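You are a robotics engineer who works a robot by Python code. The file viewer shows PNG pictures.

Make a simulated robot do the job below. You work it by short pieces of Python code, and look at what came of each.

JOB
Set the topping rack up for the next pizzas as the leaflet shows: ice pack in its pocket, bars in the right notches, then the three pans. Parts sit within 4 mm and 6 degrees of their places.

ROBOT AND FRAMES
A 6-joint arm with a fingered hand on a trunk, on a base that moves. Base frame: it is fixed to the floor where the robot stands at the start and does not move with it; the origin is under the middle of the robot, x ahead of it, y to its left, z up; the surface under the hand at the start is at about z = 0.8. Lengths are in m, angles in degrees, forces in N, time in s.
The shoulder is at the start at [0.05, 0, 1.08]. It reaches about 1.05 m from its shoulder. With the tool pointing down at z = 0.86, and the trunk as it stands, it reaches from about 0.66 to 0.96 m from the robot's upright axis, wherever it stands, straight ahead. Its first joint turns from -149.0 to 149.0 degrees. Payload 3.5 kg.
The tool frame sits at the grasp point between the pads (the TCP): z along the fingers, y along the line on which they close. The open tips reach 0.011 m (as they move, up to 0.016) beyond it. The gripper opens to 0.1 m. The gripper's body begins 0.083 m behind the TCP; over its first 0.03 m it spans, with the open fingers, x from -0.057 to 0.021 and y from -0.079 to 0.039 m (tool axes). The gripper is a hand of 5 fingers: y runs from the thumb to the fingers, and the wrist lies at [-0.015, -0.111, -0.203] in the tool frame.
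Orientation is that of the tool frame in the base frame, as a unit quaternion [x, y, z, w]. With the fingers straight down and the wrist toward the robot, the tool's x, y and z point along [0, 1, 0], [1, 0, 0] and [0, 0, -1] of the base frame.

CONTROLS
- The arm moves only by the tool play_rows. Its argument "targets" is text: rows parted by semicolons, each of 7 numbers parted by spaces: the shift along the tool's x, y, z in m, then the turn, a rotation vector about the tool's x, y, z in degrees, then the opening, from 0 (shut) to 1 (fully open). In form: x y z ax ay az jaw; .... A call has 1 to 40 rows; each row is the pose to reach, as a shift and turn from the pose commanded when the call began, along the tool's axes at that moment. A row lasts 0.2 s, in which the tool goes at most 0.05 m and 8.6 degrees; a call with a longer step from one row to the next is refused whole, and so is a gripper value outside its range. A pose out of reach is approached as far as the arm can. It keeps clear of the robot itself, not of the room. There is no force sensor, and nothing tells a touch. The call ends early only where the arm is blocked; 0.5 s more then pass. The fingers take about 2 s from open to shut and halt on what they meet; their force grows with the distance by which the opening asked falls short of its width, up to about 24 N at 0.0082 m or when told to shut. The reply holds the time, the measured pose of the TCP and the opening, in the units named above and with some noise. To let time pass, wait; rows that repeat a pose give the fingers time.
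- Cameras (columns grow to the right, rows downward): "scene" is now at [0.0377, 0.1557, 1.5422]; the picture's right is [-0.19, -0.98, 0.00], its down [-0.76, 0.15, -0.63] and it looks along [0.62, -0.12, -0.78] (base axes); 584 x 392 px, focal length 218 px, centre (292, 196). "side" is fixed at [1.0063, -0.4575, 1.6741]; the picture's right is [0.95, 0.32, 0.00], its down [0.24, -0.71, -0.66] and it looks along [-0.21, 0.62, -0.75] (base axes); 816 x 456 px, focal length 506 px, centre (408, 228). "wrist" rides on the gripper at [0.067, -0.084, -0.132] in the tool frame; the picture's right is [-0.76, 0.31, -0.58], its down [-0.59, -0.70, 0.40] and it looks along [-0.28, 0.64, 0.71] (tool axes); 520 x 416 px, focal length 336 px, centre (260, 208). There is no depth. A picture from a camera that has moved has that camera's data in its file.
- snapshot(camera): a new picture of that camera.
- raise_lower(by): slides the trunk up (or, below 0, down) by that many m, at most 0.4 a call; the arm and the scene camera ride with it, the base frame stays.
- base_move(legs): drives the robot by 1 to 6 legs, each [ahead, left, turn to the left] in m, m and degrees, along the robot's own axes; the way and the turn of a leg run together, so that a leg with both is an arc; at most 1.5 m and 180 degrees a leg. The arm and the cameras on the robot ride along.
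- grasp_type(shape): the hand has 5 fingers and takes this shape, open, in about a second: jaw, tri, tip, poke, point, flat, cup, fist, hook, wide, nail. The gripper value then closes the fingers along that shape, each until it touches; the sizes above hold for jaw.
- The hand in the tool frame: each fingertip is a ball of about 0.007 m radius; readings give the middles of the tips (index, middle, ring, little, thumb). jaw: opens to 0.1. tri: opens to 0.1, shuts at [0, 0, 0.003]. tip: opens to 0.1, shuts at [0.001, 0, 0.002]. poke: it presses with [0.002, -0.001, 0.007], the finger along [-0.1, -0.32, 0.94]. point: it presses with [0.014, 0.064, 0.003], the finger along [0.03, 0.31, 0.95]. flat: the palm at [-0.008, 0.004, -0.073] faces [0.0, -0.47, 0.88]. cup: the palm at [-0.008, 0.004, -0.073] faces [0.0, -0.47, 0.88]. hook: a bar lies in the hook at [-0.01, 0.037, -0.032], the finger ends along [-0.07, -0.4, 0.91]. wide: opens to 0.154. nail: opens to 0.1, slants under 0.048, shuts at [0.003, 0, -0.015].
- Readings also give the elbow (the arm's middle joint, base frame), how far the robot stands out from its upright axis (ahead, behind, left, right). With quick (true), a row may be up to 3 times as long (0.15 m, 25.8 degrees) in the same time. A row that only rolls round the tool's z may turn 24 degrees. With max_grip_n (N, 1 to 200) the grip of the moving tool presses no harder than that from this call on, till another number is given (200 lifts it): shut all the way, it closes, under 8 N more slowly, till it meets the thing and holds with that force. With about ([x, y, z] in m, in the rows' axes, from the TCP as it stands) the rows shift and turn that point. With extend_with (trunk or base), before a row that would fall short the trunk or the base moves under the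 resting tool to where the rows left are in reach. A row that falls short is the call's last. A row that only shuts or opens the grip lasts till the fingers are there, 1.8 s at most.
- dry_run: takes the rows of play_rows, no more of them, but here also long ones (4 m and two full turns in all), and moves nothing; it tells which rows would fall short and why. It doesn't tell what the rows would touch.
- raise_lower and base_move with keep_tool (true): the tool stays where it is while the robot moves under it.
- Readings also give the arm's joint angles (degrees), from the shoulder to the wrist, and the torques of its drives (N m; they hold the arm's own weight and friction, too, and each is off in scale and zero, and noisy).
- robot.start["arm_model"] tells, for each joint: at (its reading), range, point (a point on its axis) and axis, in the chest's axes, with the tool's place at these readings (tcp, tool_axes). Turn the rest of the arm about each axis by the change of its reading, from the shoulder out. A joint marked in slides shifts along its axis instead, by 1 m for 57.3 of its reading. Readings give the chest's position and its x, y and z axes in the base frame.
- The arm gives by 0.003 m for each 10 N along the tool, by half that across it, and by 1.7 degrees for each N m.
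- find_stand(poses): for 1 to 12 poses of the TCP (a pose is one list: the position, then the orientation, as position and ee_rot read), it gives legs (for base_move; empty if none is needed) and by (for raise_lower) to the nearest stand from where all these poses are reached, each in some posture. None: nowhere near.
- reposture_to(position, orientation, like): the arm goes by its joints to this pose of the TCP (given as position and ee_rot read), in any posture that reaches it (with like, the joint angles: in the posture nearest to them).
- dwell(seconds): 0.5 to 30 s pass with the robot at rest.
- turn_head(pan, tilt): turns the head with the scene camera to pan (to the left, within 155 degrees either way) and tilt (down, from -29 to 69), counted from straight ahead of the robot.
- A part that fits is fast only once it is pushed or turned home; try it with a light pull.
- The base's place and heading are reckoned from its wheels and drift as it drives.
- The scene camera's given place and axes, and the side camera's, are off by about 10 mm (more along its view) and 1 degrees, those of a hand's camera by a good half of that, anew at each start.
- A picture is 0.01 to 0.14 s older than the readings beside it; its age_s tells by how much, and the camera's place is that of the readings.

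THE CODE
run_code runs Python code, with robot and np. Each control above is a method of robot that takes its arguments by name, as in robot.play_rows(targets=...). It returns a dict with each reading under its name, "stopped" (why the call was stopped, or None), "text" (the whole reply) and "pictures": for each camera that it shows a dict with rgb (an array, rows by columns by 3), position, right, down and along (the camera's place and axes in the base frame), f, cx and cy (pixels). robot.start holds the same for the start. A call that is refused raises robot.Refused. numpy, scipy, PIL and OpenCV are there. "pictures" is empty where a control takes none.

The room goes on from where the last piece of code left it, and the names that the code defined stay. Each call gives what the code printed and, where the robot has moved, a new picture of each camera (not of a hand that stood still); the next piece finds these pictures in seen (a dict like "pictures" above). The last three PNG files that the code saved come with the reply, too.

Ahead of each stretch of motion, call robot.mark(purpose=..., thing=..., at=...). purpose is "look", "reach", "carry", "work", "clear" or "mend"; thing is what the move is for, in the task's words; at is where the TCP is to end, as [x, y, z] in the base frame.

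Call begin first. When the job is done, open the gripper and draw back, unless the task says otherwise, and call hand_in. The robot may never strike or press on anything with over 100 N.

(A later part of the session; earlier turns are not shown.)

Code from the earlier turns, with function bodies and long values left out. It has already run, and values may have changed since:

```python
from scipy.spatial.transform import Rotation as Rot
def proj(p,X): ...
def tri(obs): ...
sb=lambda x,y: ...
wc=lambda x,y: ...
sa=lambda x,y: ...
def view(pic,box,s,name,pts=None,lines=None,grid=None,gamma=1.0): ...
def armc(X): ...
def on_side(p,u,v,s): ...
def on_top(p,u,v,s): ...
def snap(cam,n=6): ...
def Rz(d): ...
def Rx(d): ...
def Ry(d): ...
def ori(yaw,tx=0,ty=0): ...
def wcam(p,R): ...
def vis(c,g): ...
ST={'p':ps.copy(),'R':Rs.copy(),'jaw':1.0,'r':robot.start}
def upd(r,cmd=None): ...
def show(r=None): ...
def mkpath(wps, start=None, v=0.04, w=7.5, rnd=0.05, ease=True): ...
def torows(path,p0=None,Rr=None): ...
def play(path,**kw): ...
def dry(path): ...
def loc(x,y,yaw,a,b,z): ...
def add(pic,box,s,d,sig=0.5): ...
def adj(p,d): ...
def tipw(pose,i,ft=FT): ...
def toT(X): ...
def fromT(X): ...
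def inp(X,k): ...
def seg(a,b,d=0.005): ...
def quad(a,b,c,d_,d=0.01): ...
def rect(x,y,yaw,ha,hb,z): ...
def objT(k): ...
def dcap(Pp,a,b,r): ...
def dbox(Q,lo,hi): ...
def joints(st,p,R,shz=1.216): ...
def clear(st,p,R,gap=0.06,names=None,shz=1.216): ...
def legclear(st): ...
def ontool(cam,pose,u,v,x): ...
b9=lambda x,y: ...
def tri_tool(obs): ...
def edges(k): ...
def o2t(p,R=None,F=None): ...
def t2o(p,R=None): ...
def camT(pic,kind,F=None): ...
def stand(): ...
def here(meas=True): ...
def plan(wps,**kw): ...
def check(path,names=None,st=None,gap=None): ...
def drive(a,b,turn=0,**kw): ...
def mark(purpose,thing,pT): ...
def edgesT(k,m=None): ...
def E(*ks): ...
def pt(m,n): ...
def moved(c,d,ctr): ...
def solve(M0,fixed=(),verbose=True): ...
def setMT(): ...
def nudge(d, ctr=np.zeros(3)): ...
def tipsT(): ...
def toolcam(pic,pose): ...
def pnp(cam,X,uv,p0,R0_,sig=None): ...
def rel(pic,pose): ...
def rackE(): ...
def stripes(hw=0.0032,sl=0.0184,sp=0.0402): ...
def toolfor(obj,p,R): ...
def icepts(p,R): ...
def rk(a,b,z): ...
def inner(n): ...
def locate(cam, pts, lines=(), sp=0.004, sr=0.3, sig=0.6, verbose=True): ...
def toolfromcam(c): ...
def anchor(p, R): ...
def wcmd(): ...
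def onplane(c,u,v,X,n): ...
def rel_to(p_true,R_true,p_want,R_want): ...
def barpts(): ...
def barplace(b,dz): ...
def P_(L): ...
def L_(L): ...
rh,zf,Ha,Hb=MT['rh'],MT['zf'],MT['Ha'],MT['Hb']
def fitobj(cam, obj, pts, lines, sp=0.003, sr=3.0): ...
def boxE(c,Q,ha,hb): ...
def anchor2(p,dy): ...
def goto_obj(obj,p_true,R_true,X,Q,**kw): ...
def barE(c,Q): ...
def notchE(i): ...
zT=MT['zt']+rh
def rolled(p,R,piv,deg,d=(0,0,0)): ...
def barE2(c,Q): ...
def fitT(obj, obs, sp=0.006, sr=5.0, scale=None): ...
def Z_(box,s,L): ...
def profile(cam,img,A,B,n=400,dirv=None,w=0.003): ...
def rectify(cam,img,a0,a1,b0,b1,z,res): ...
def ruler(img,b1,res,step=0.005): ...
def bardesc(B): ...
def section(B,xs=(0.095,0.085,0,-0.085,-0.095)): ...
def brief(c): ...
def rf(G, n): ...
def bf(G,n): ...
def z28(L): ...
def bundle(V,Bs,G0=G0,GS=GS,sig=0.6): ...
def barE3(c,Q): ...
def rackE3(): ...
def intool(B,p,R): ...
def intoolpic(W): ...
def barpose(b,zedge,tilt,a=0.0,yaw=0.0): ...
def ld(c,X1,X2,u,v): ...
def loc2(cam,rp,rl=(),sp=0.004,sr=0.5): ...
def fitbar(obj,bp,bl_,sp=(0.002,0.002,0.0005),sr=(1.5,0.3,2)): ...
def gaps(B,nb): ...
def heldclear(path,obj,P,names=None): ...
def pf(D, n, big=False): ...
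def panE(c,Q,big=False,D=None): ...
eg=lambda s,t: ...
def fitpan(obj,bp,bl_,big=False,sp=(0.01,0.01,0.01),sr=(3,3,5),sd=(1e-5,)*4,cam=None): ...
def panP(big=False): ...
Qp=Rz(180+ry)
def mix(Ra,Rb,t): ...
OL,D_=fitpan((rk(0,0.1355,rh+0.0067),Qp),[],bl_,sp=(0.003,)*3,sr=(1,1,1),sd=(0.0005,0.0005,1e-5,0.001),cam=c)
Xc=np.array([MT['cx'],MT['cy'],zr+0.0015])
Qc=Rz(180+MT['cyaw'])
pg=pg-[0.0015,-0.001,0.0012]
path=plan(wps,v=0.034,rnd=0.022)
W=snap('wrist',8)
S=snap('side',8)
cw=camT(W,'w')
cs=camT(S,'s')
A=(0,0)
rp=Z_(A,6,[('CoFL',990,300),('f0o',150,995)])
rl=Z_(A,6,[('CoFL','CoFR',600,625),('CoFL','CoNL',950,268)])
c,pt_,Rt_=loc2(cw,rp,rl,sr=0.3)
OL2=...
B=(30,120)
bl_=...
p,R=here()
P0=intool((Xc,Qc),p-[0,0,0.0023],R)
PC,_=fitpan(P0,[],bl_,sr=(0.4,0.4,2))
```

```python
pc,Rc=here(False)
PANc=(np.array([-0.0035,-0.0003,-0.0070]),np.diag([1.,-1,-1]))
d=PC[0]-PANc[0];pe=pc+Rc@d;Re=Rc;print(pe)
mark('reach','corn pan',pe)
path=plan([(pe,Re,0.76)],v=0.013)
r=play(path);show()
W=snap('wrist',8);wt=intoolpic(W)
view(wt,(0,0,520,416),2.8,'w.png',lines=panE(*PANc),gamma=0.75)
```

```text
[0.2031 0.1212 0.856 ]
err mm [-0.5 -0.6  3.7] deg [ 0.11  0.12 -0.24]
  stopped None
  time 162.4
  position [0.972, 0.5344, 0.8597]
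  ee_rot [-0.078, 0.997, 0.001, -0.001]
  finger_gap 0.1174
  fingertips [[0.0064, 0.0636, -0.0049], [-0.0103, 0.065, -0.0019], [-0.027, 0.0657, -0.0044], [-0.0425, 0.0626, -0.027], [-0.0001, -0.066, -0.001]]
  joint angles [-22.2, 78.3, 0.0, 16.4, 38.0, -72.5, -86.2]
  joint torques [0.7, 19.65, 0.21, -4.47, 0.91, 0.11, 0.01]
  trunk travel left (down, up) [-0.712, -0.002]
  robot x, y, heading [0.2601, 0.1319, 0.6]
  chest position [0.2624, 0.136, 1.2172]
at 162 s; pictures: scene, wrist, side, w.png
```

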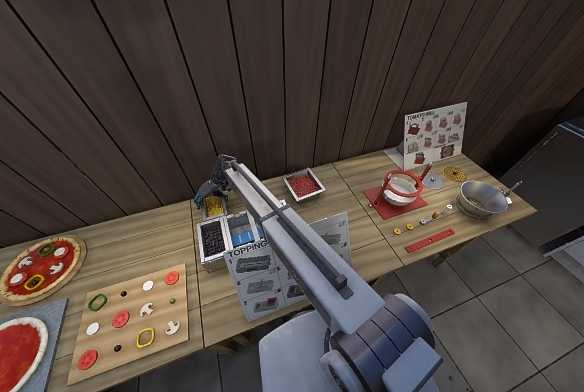

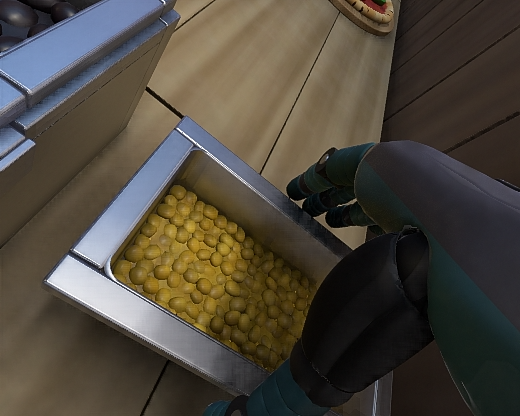

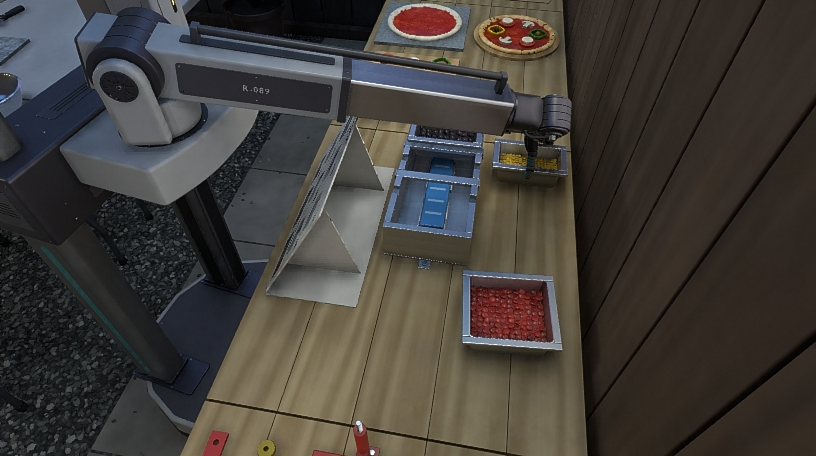

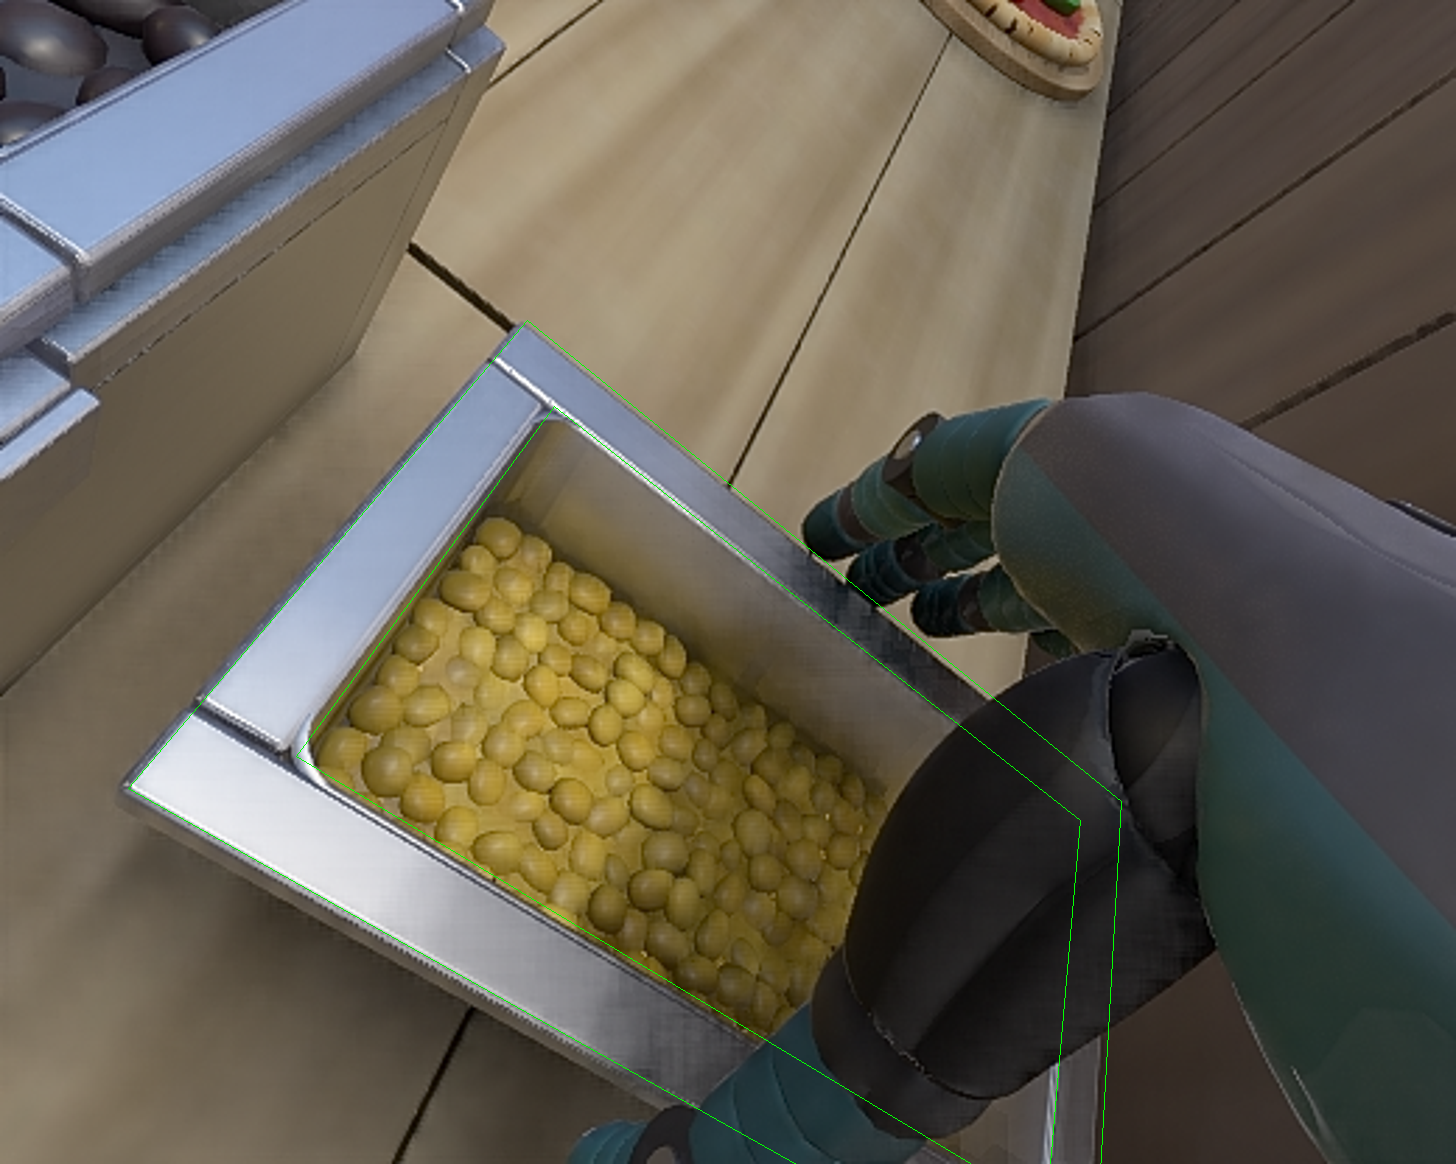

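```python
view(wt,(30,100,370,416),4,'b.png',gamma=0.65)
view(wt,(360,360,410,416),14,'c.png',gamma=0.65)
print(W['reading']['position'],np.mean([robot.snapshot(camera='wrist')['position'] for i in range(10)],0))
```

```text
Traceback (most recent call last):
  File "code141", line 3, in <module>
    print(W['reading']['position'],np.mean([robot.snapshot(camera='wrist')['position'] for i in range(10)],0))
          ~~~~~~~~~~~~^^^^^^^^^^^^
KeyError: 'position'
at 162 s; pictures: b.png, c.png
```

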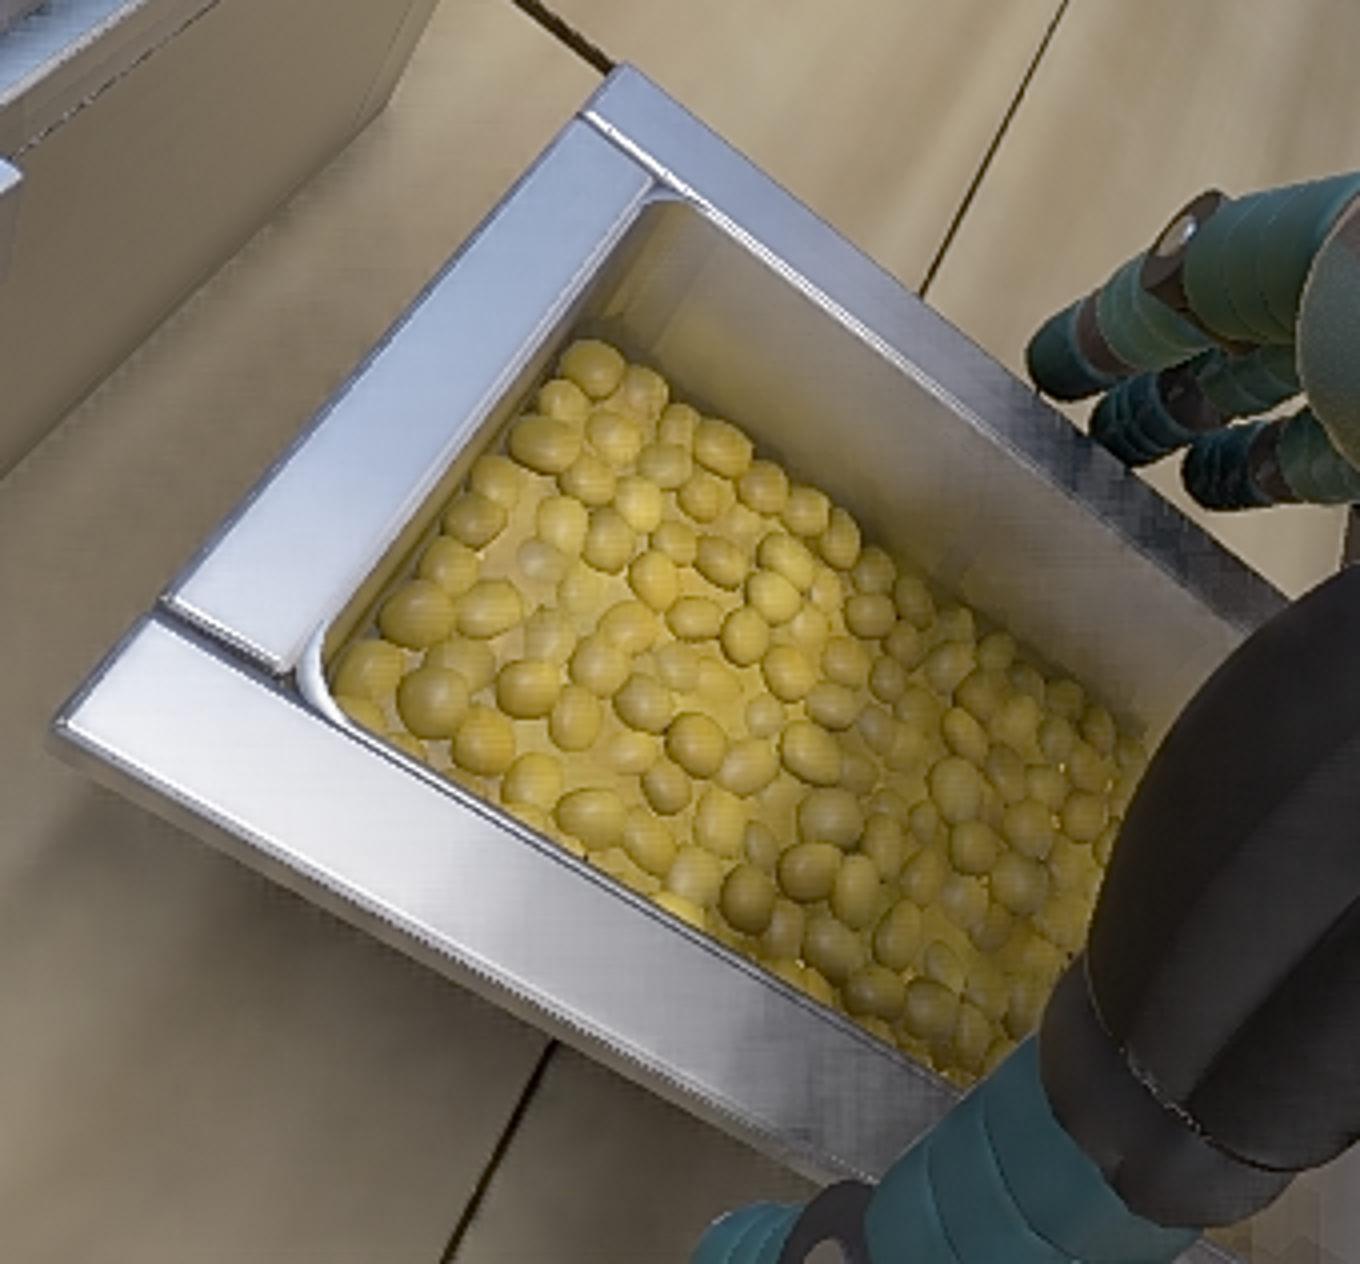

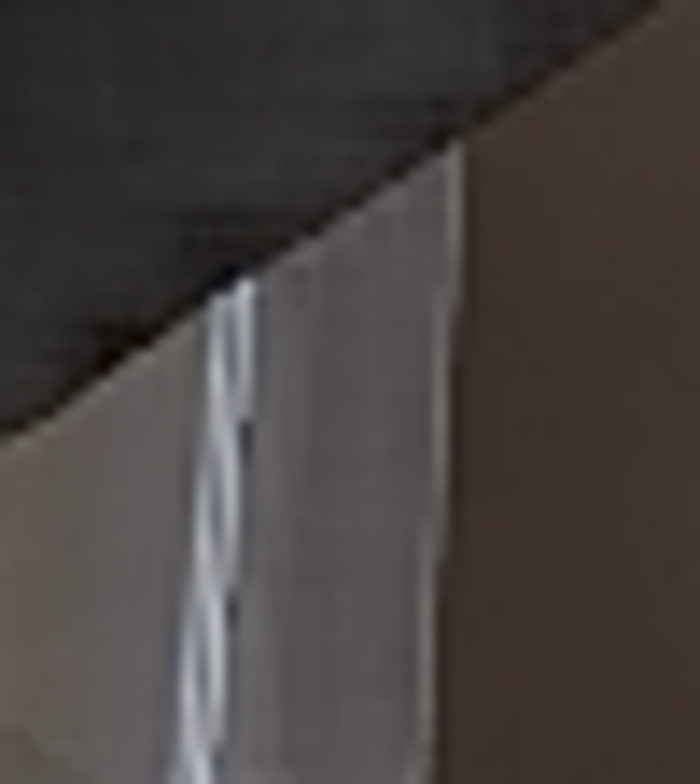

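```python
B=(30,100)
bl_=Z_(B,4,[(*eg('n','t'),615,66),(*eg('n','t'),360,358),(*eg('n','t'),55,715),(*eg('R','t'),62,738),(*eg('R','t'),450,957),(*eg('R','t'),850,1182),(*eg('L','t'),632,65),(*eg('L','t'),922,300),(*eg('L','t'),1285,598)])+Z_((360,360),14,[(*eg('f','t'),466,170),(*eg('f','t'),434,740)])
PC,_=fitpan(PANc,[],bl_,sr=(0.4,0.4,2))
print(PC[0],np.degrees(Rot.from_matrix(PC[1]@np.diag([1,-1,-1.])).as_rotvec()))
```

```text
moved [ 1.1 -1.   0.4] [0.29 0.16 0.06] sd [0.1 0.2 0.3] [0.29 0.22 0.12] {'pa': np.float64(88.1), 'ps': np.float64(53.2), 'pl': 80.7, 'rw': np.float64(13.5), 'rt': np.float64(6.7)} [-0.1 -0.5  0.4 -0.1  0.   0.  -0.  -0.1  0.5  0.1  0.1]
[-0.0024 -0.0013 -0.0066] [0.2852 0.158  0.0611]
at 162 s; pictures: none, as the robot has not moved
```

```python
pc,Rc=here(False)
mark('reach','corn pan',pc)
r=play([(*t2o(pc,Rc),0.70),(*t2o(pc,Rc),0.0)],max_grip_n=20);show()
if 0.101<r['finger_gap']<0.109:
    mark('carry','corn pan',[0.0,0.027,0.905])
    r=play(plan([(pc+[0,0,0.028],Rc,0.0)],v=0.012));show()
W=snap('wrist',8);wt=intoolpic(W)
view(wt,(0,0,520,416),2.8,'w.png',lines=panE(*PC),gamma=0.75)
```

```text
err mm [ 0.9 -0.7  4.5] deg [-0.01  0.11 -0.12]
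  stopped None
  time 164.1
  position [0.9734, 0.5343, 0.8605]
  ee_rot [-0.079, 0.997, 0.0, -0.001]
  finger_gap 0.101
  fingertips [[0.0055, 0.0592, -0.0021], [-0.011, 0.0598, 0.0021], [-0.0272, 0.0602, -0.0014], [-0.0423, 0.0514, -0.0185], [0.0001, -0.0584, 0.0023]]
  joint angles [-22.2, 78.4, 0.0, 16.4, 37.8, -72.6, -86.2]
  joint torques [-0.11, 17.94, 0.11, -4.55, 0.68, 0.09, 0.13]
  trunk travel left (down, up) [-0.712, -0.002]
  robot x, y, heading [0.2601, 0.1318, 0.6]
  chest position [0.2621, 0.1358, 1.2173]
at 164 s; pictures: scene, wrist, side, w.png
```

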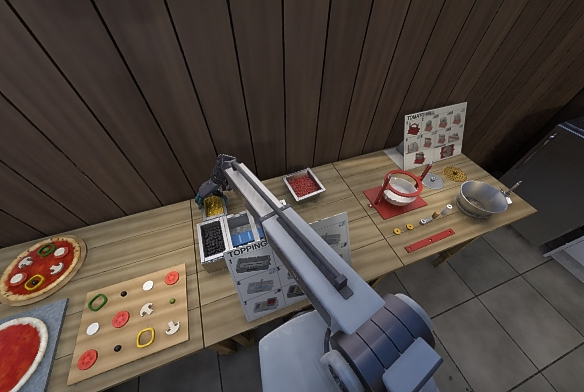

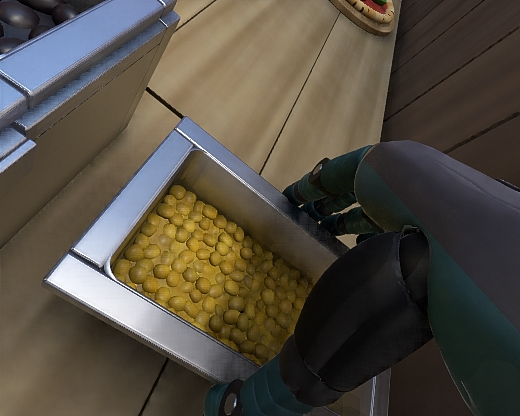

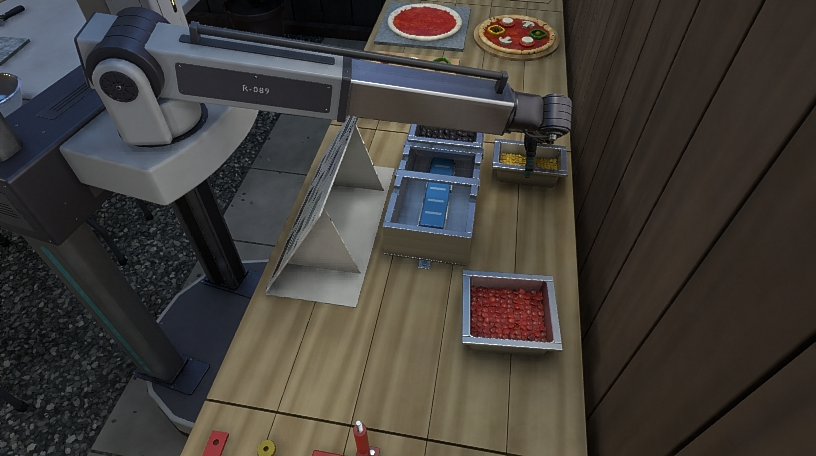

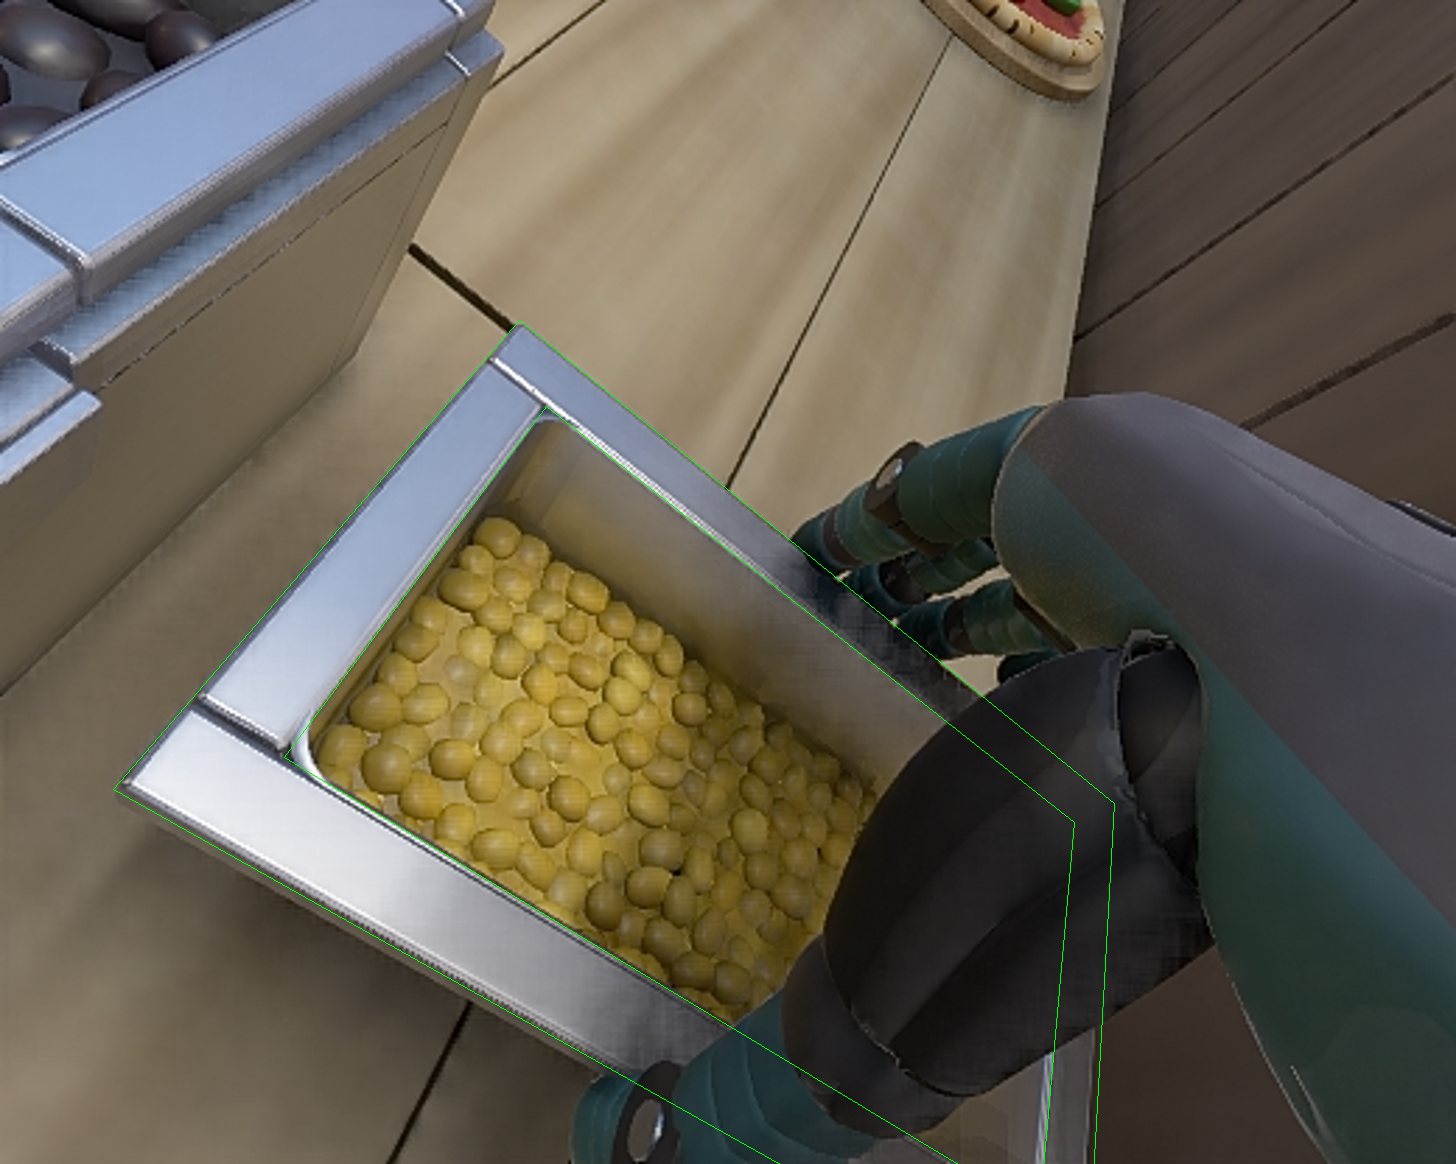

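```python
pc,Rc=here(False)
mark('carry','corn pan',[0.0,0.027,0.905])
r=play(plan([(pc+[0,0,0.028],Rc,0.0)],v=0.012));show()
W=snap('wrist',8);wt=intoolpic(W)
view(wt,(0,0,520,416),2.8,'w.png',lines=panE(*PC),gamma=0.75)
```

```text
err mm [-0.2 -0.2  3.3] deg [ 0.1   0.24 -0.24]
  stopped None
  time 165.5
  position [0.9723, 0.5348, 0.8873]
  ee_rot [-0.078, 0.997, 0.001, -0.002]
  finger_gap 0.1026
  fingertips [[0.0064, 0.0601, -0.0017], [-0.011, 0.06, 0.0011], [-0.0271, 0.0603, 0.0], [-0.0423, 0.0514, -0.0185], [0.0009, -0.0579, 0.0034]]
  joint angles [-22.2, 80.4, 0.0, 16.1, 37.7, -74.1, -84.9]
  joint torques [0.63, 23.18, 0.55, -4.61, 1.23, 0.08, 0.05]
  trunk travel left (down, up) [-0.712, -0.002]
  robot x, y, heading [0.2601, 0.1319, 0.6]
  chest position [0.2624, 0.1371, 1.2167]
at 166 s; pictures: scene, wrist, side, w.png
```

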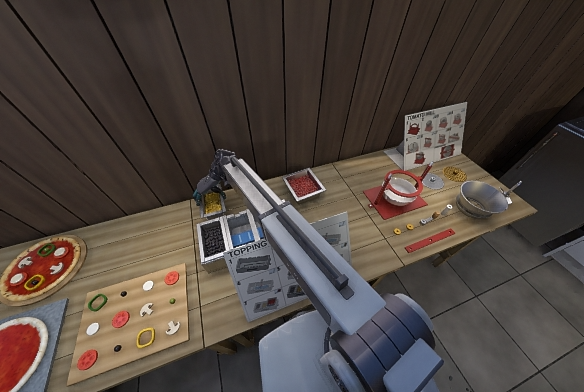

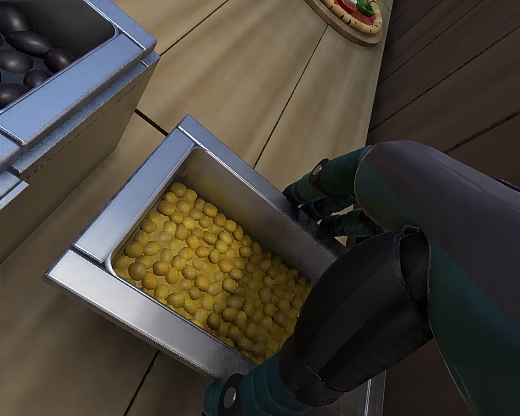

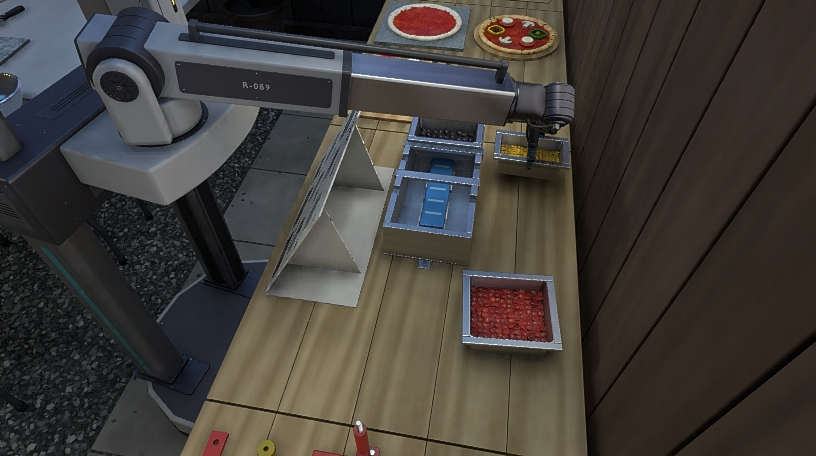

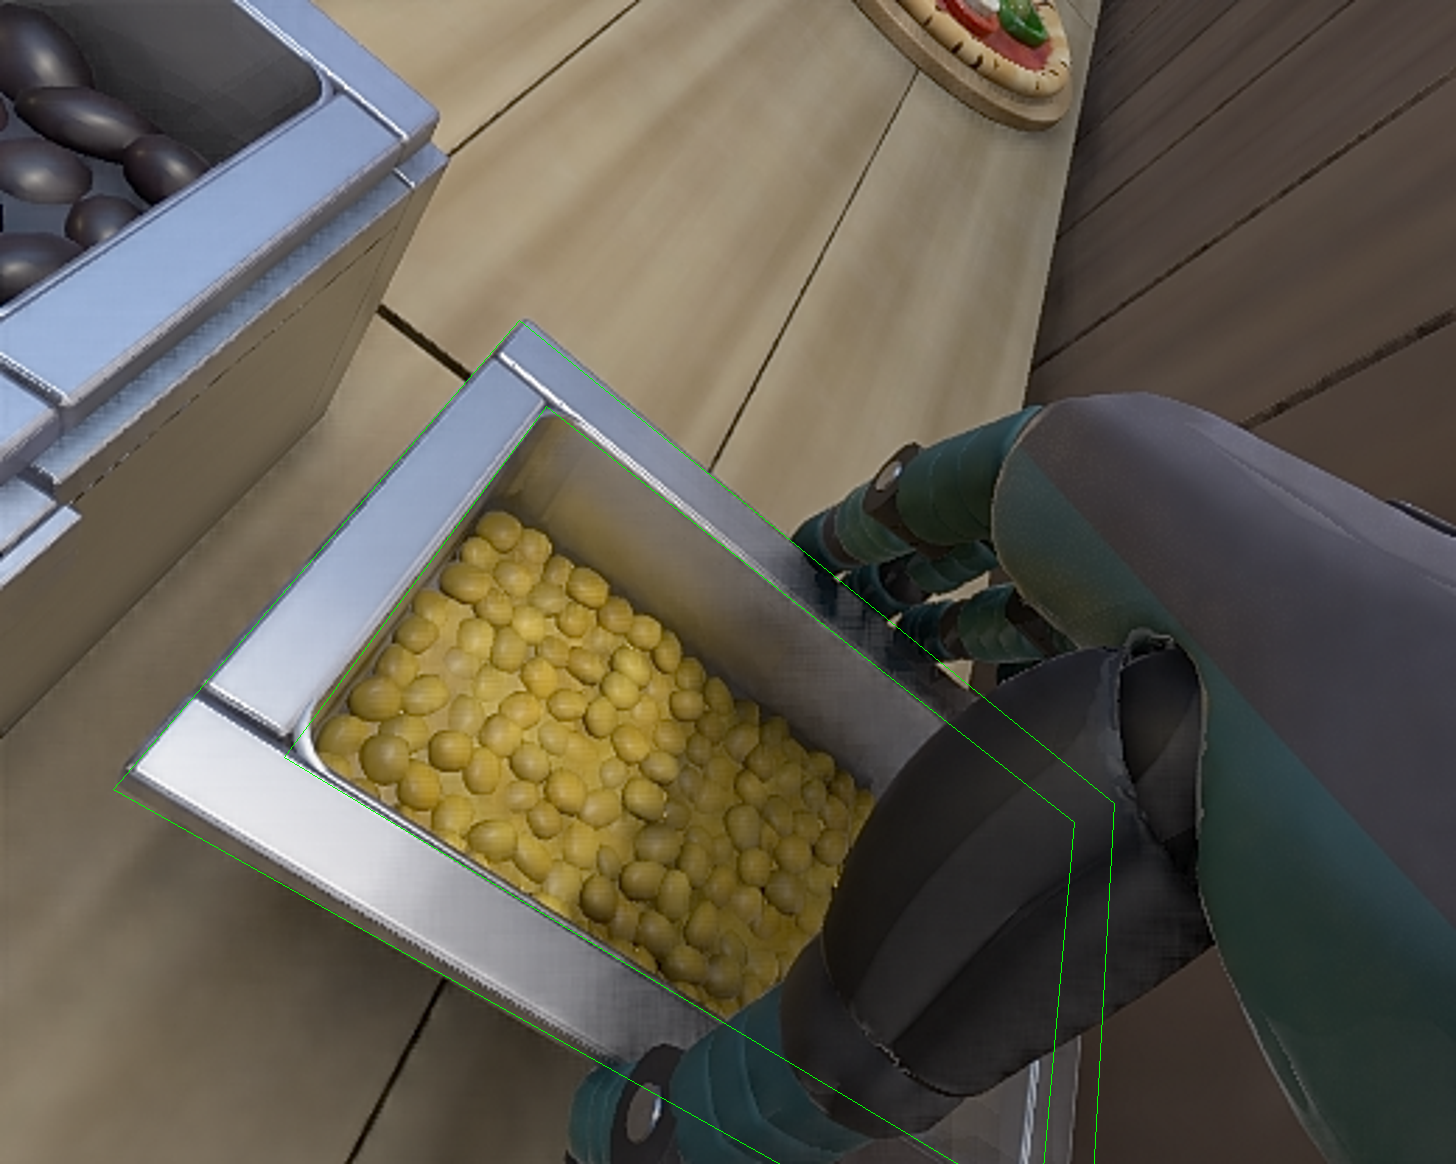

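```python
W1=W;W=snap('wrist',8);wt=intoolpic(W)
view(wt,(30,100,370,416),4,'b.png',gamma=0.65)
view(wt,(360,360,410,416),14,'c.png',gamma=0.65)
print(np.abs(W['rgb']-W1['rgb']).mean())
```

```text
0.37548923
at 166 s; pictures: b.png, c.png
```

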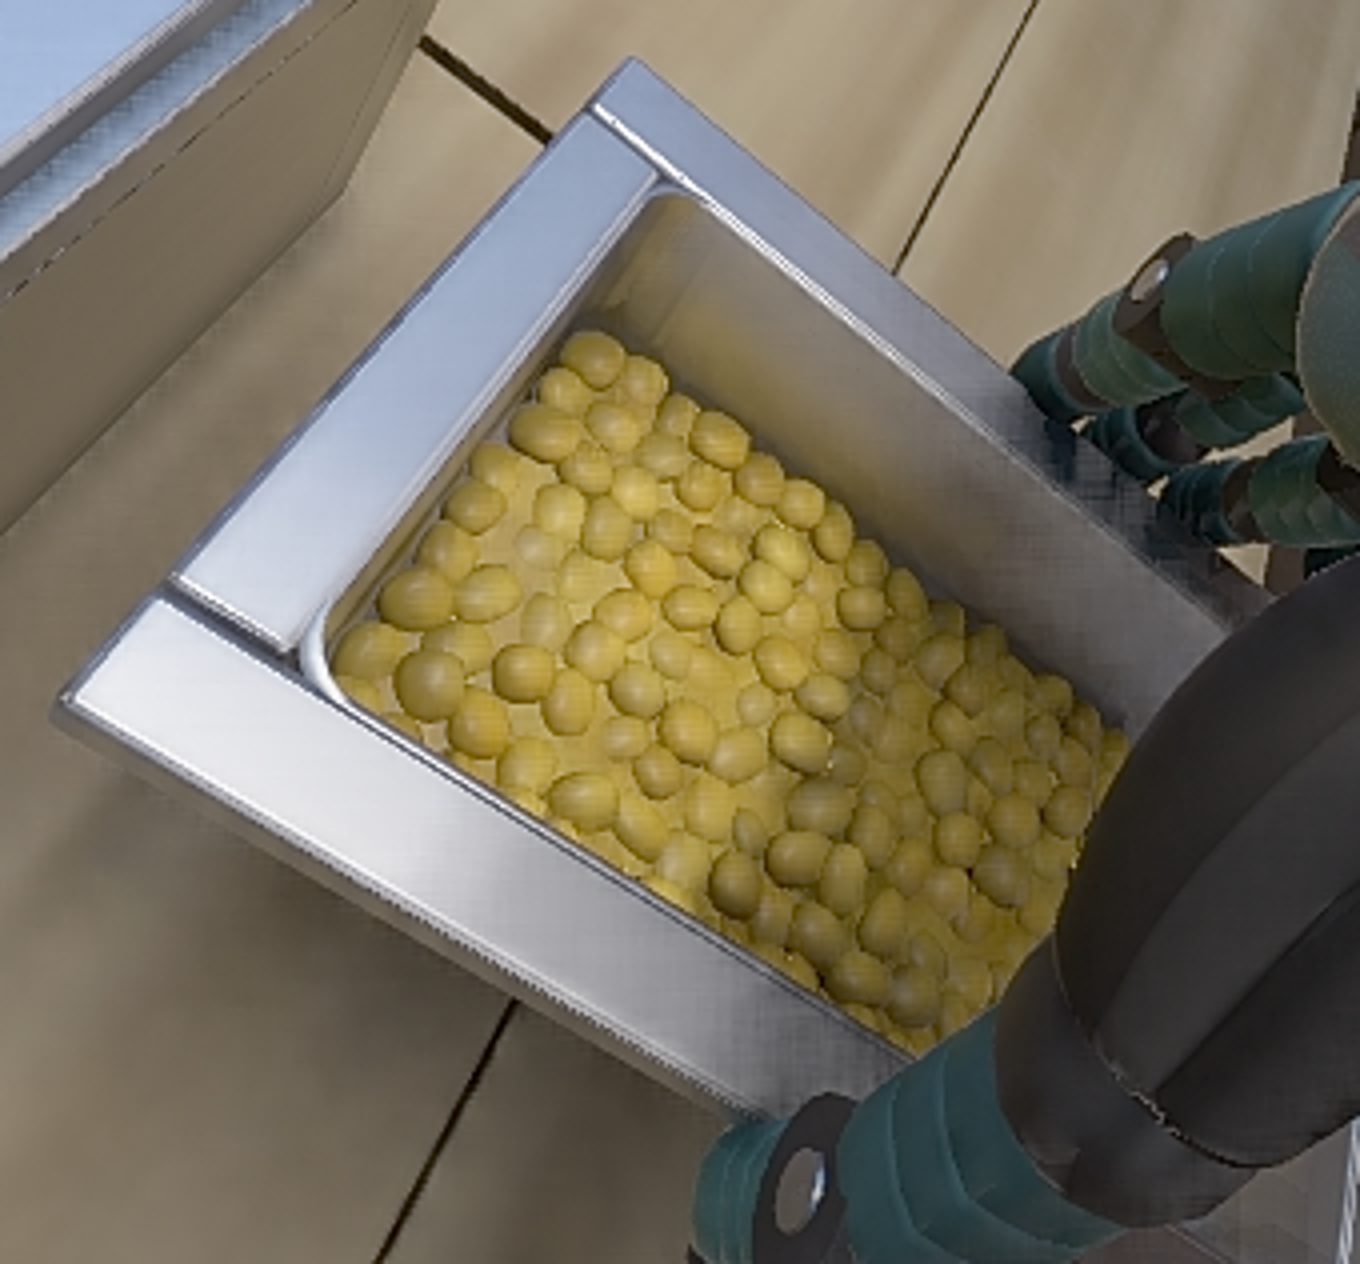

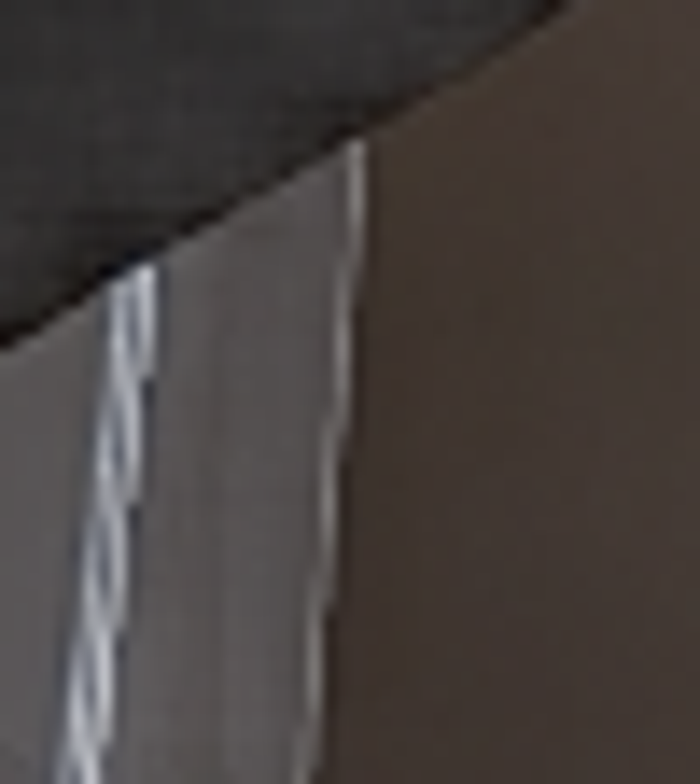

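```python
B=(30,100)
bl_=Z_(B,4,[(*eg('n','t'),625,60),(*eg('n','t'),400,310),(*eg('n','t'),60,693),(*eg('R','t'),67,716),(*eg('R','t'),450,942),(*eg('R','t'),760,1122),(*eg('L','t'),640,58),(*eg('L','t'),897,274),(*eg('L','t'),1275,594)])+Z_((360,360),14,[(*eg('f','t'),366,170),(*eg('f','t'),318,740)])
PC1,_=fitpan(PC,[],bl_,sr=(2,2,2))
print(PC1[0],np.degrees(Rot.from_matrix(PC1[1]@np.diag([1,-1,-1.])).as_rotvec()))
for t in ST['r']['fingertips']: print(np.round(PC1[1].T@(np.array(t)-PC1[0])*1000,1))
Xs=rk(0,0.027,rh+0.0085)
ph,Rh=toolfor(PC1,Xs+[0,0,0.068],Qp);ph=ph-[0.002,-0.001,0.001];print(ph,np.degrees(Rot.from_matrix(ori(90).T@Rh).as_rotvec()))
pc,Rc=here(False)
wps=[([pc[0]+0.002,pc[1]-0.003,0.98],mix(Rc,Rh,0.3),0),([0.10,0.06,0.992],mix(Rc,Rh,0.7),0),(ph+[0.008,0.002,0.018],Rh,0),(ph,Rh,0)]
path=plan(wps,v=0.026,w=6,rnd=0.03)
check(path,names=['leaf','mill','wall','rack','olive','red'],gap=0.107);heldclear(path,PC1,panP(),names=['leaf','wall','rack','olive','red'])
for p,R,j in path: print(np.round(o2t(p),3),end=' ')
```

```text
moved [0.4 1.5 2.8] [-1.33  0.86  0.63] sd [0.1 0.2 0.4] [0.42 0.31 0.15] {'pa': np.float64(88.1), 'ps': np.float64(53.2), 'pl': 80.7, 'rw': np.float64(13.5), 'rt': np.float64(6.7)} [ 0.4 -0.1 -0.1  0.   0.2 -0.2  0.1 -0.2 -0.1 -0.3  0.2]
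[-0.002   0.0002 -0.0038] [-1.0467  1.0183  0.6858]
[  9.1 -59.8  -3.3]
[ -8.4 -59.8  -5.8]
[-24.5 -60.4  -4.4]
[-39.4 -52.   14.5]
[ 2.1 58.2 -6.1]
[-0.0042  0.0281  0.965 ] [ 1.0474 -1.0175 -0.6023]
rows 15 L 0.533 0.763 j6 75 82 j7 -86 -81 {'leaf': (45, 'boom', 0), 'wall': (56, 'wrist', 0), 'olive': (51, 'fing', 14)}
held {'wall': (32, 2), 'rack': (12, 14), 'olive': (19, 14)}
[0.203 0.121 0.898] [0.204 0.12  0.922] [0.204 0.119 0.947] [0.201 0.116 0.967] [0.189 0.109 0.98 ] [0.169 0.098 0.984] [0.148 0.086 0.987] [0.126 0.074 0.989] [0.104 0.064 0.99 ] [0.081 0.055 0.99 ] [0.058 0.047 0.988] [0.034 0.04  0.986] [0.013 0.033 0.98 ] [-0.001  0.029  0.973] [-0.004  0.028  0.965]
at 166 s; pictures: none, as the robot has not moved
```

```python
W1=W
r=robot.dwell(seconds=2);upd(r,(ST['p'],ST['R']));show()
W=snap('wrist',8);wt=intoolpic(W)
import cv2
g=lambda w:cv2.cvtColor(w['rgb'].astype(np.float32),cv2.COLOR_RGB2GRAY)
for box in ((130,200,260,330),(35,250,110,320),(160,105,230,170)):
    a=g(W1)[box[1]:box[3],box[0]:box[2]];b=g(W)[box[1]:box[3],box[0]:box[2]]
    M=np.eye(2,3,dtype=np.float32);print(cv2.findTransformECC(a,b,M,cv2.MOTION_TRANSLATION)[1][:,2])
```

```text
stopped None
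  time 167.5
  position [0.9723, 0.5349, 0.8872]
  ee_rot [-0.078, 0.997, 0.001, -0.002]
  finger_gap 0.1028
  fingertips [[0.0064, 0.0601, -0.0017], [-0.0115, 0.0588, 0.002], [-0.0271, 0.0603, 0.0], [-0.0423, 0.0514, -0.0185], [-0.0001, -0.0568, 0.0026]]
  joint angles [-22.2, 80.4, 0.0, 16.1, 37.7, -74.1, -84.9]
  joint torques [0.75, 22.83, 0.4, -4.51, 1.34, 0.17, 0.15]
  trunk travel left (down, up) [-0.712, -0.002]
  robot x, y, heading [0.2601, 0.1319, 0.6]
  chest position [0.2624, 0.1371, 1.2167]
[0.1041 1.9478]
[0.1954 4.6496]
[-1.1676  1.6239]
at 168 s; pictures: scene, wrist, side
```

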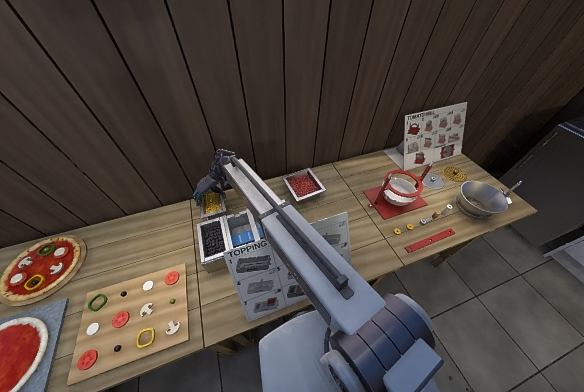

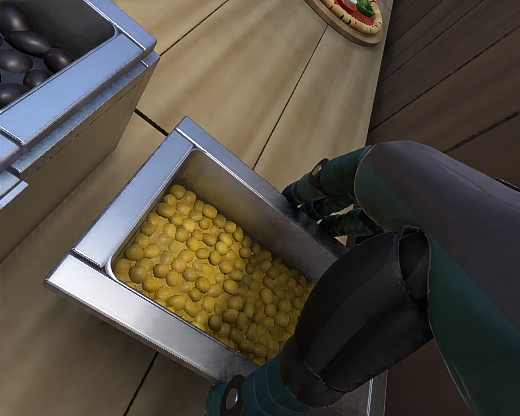

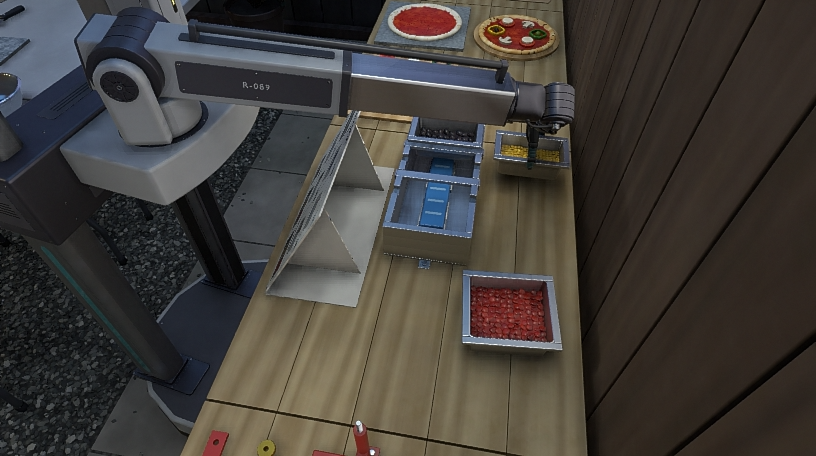

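```python
view(wt,(30,100,370,416),4,'b.png',gamma=0.65)
view(wt,(360,360,410,416),14,'c.png',gamma=0.65)
view(camT(seen['side'],'s'),(480,110,590,200),12,'s.png')
```

```text
at 168 s; pictures: b.png, c.png, s.png
```

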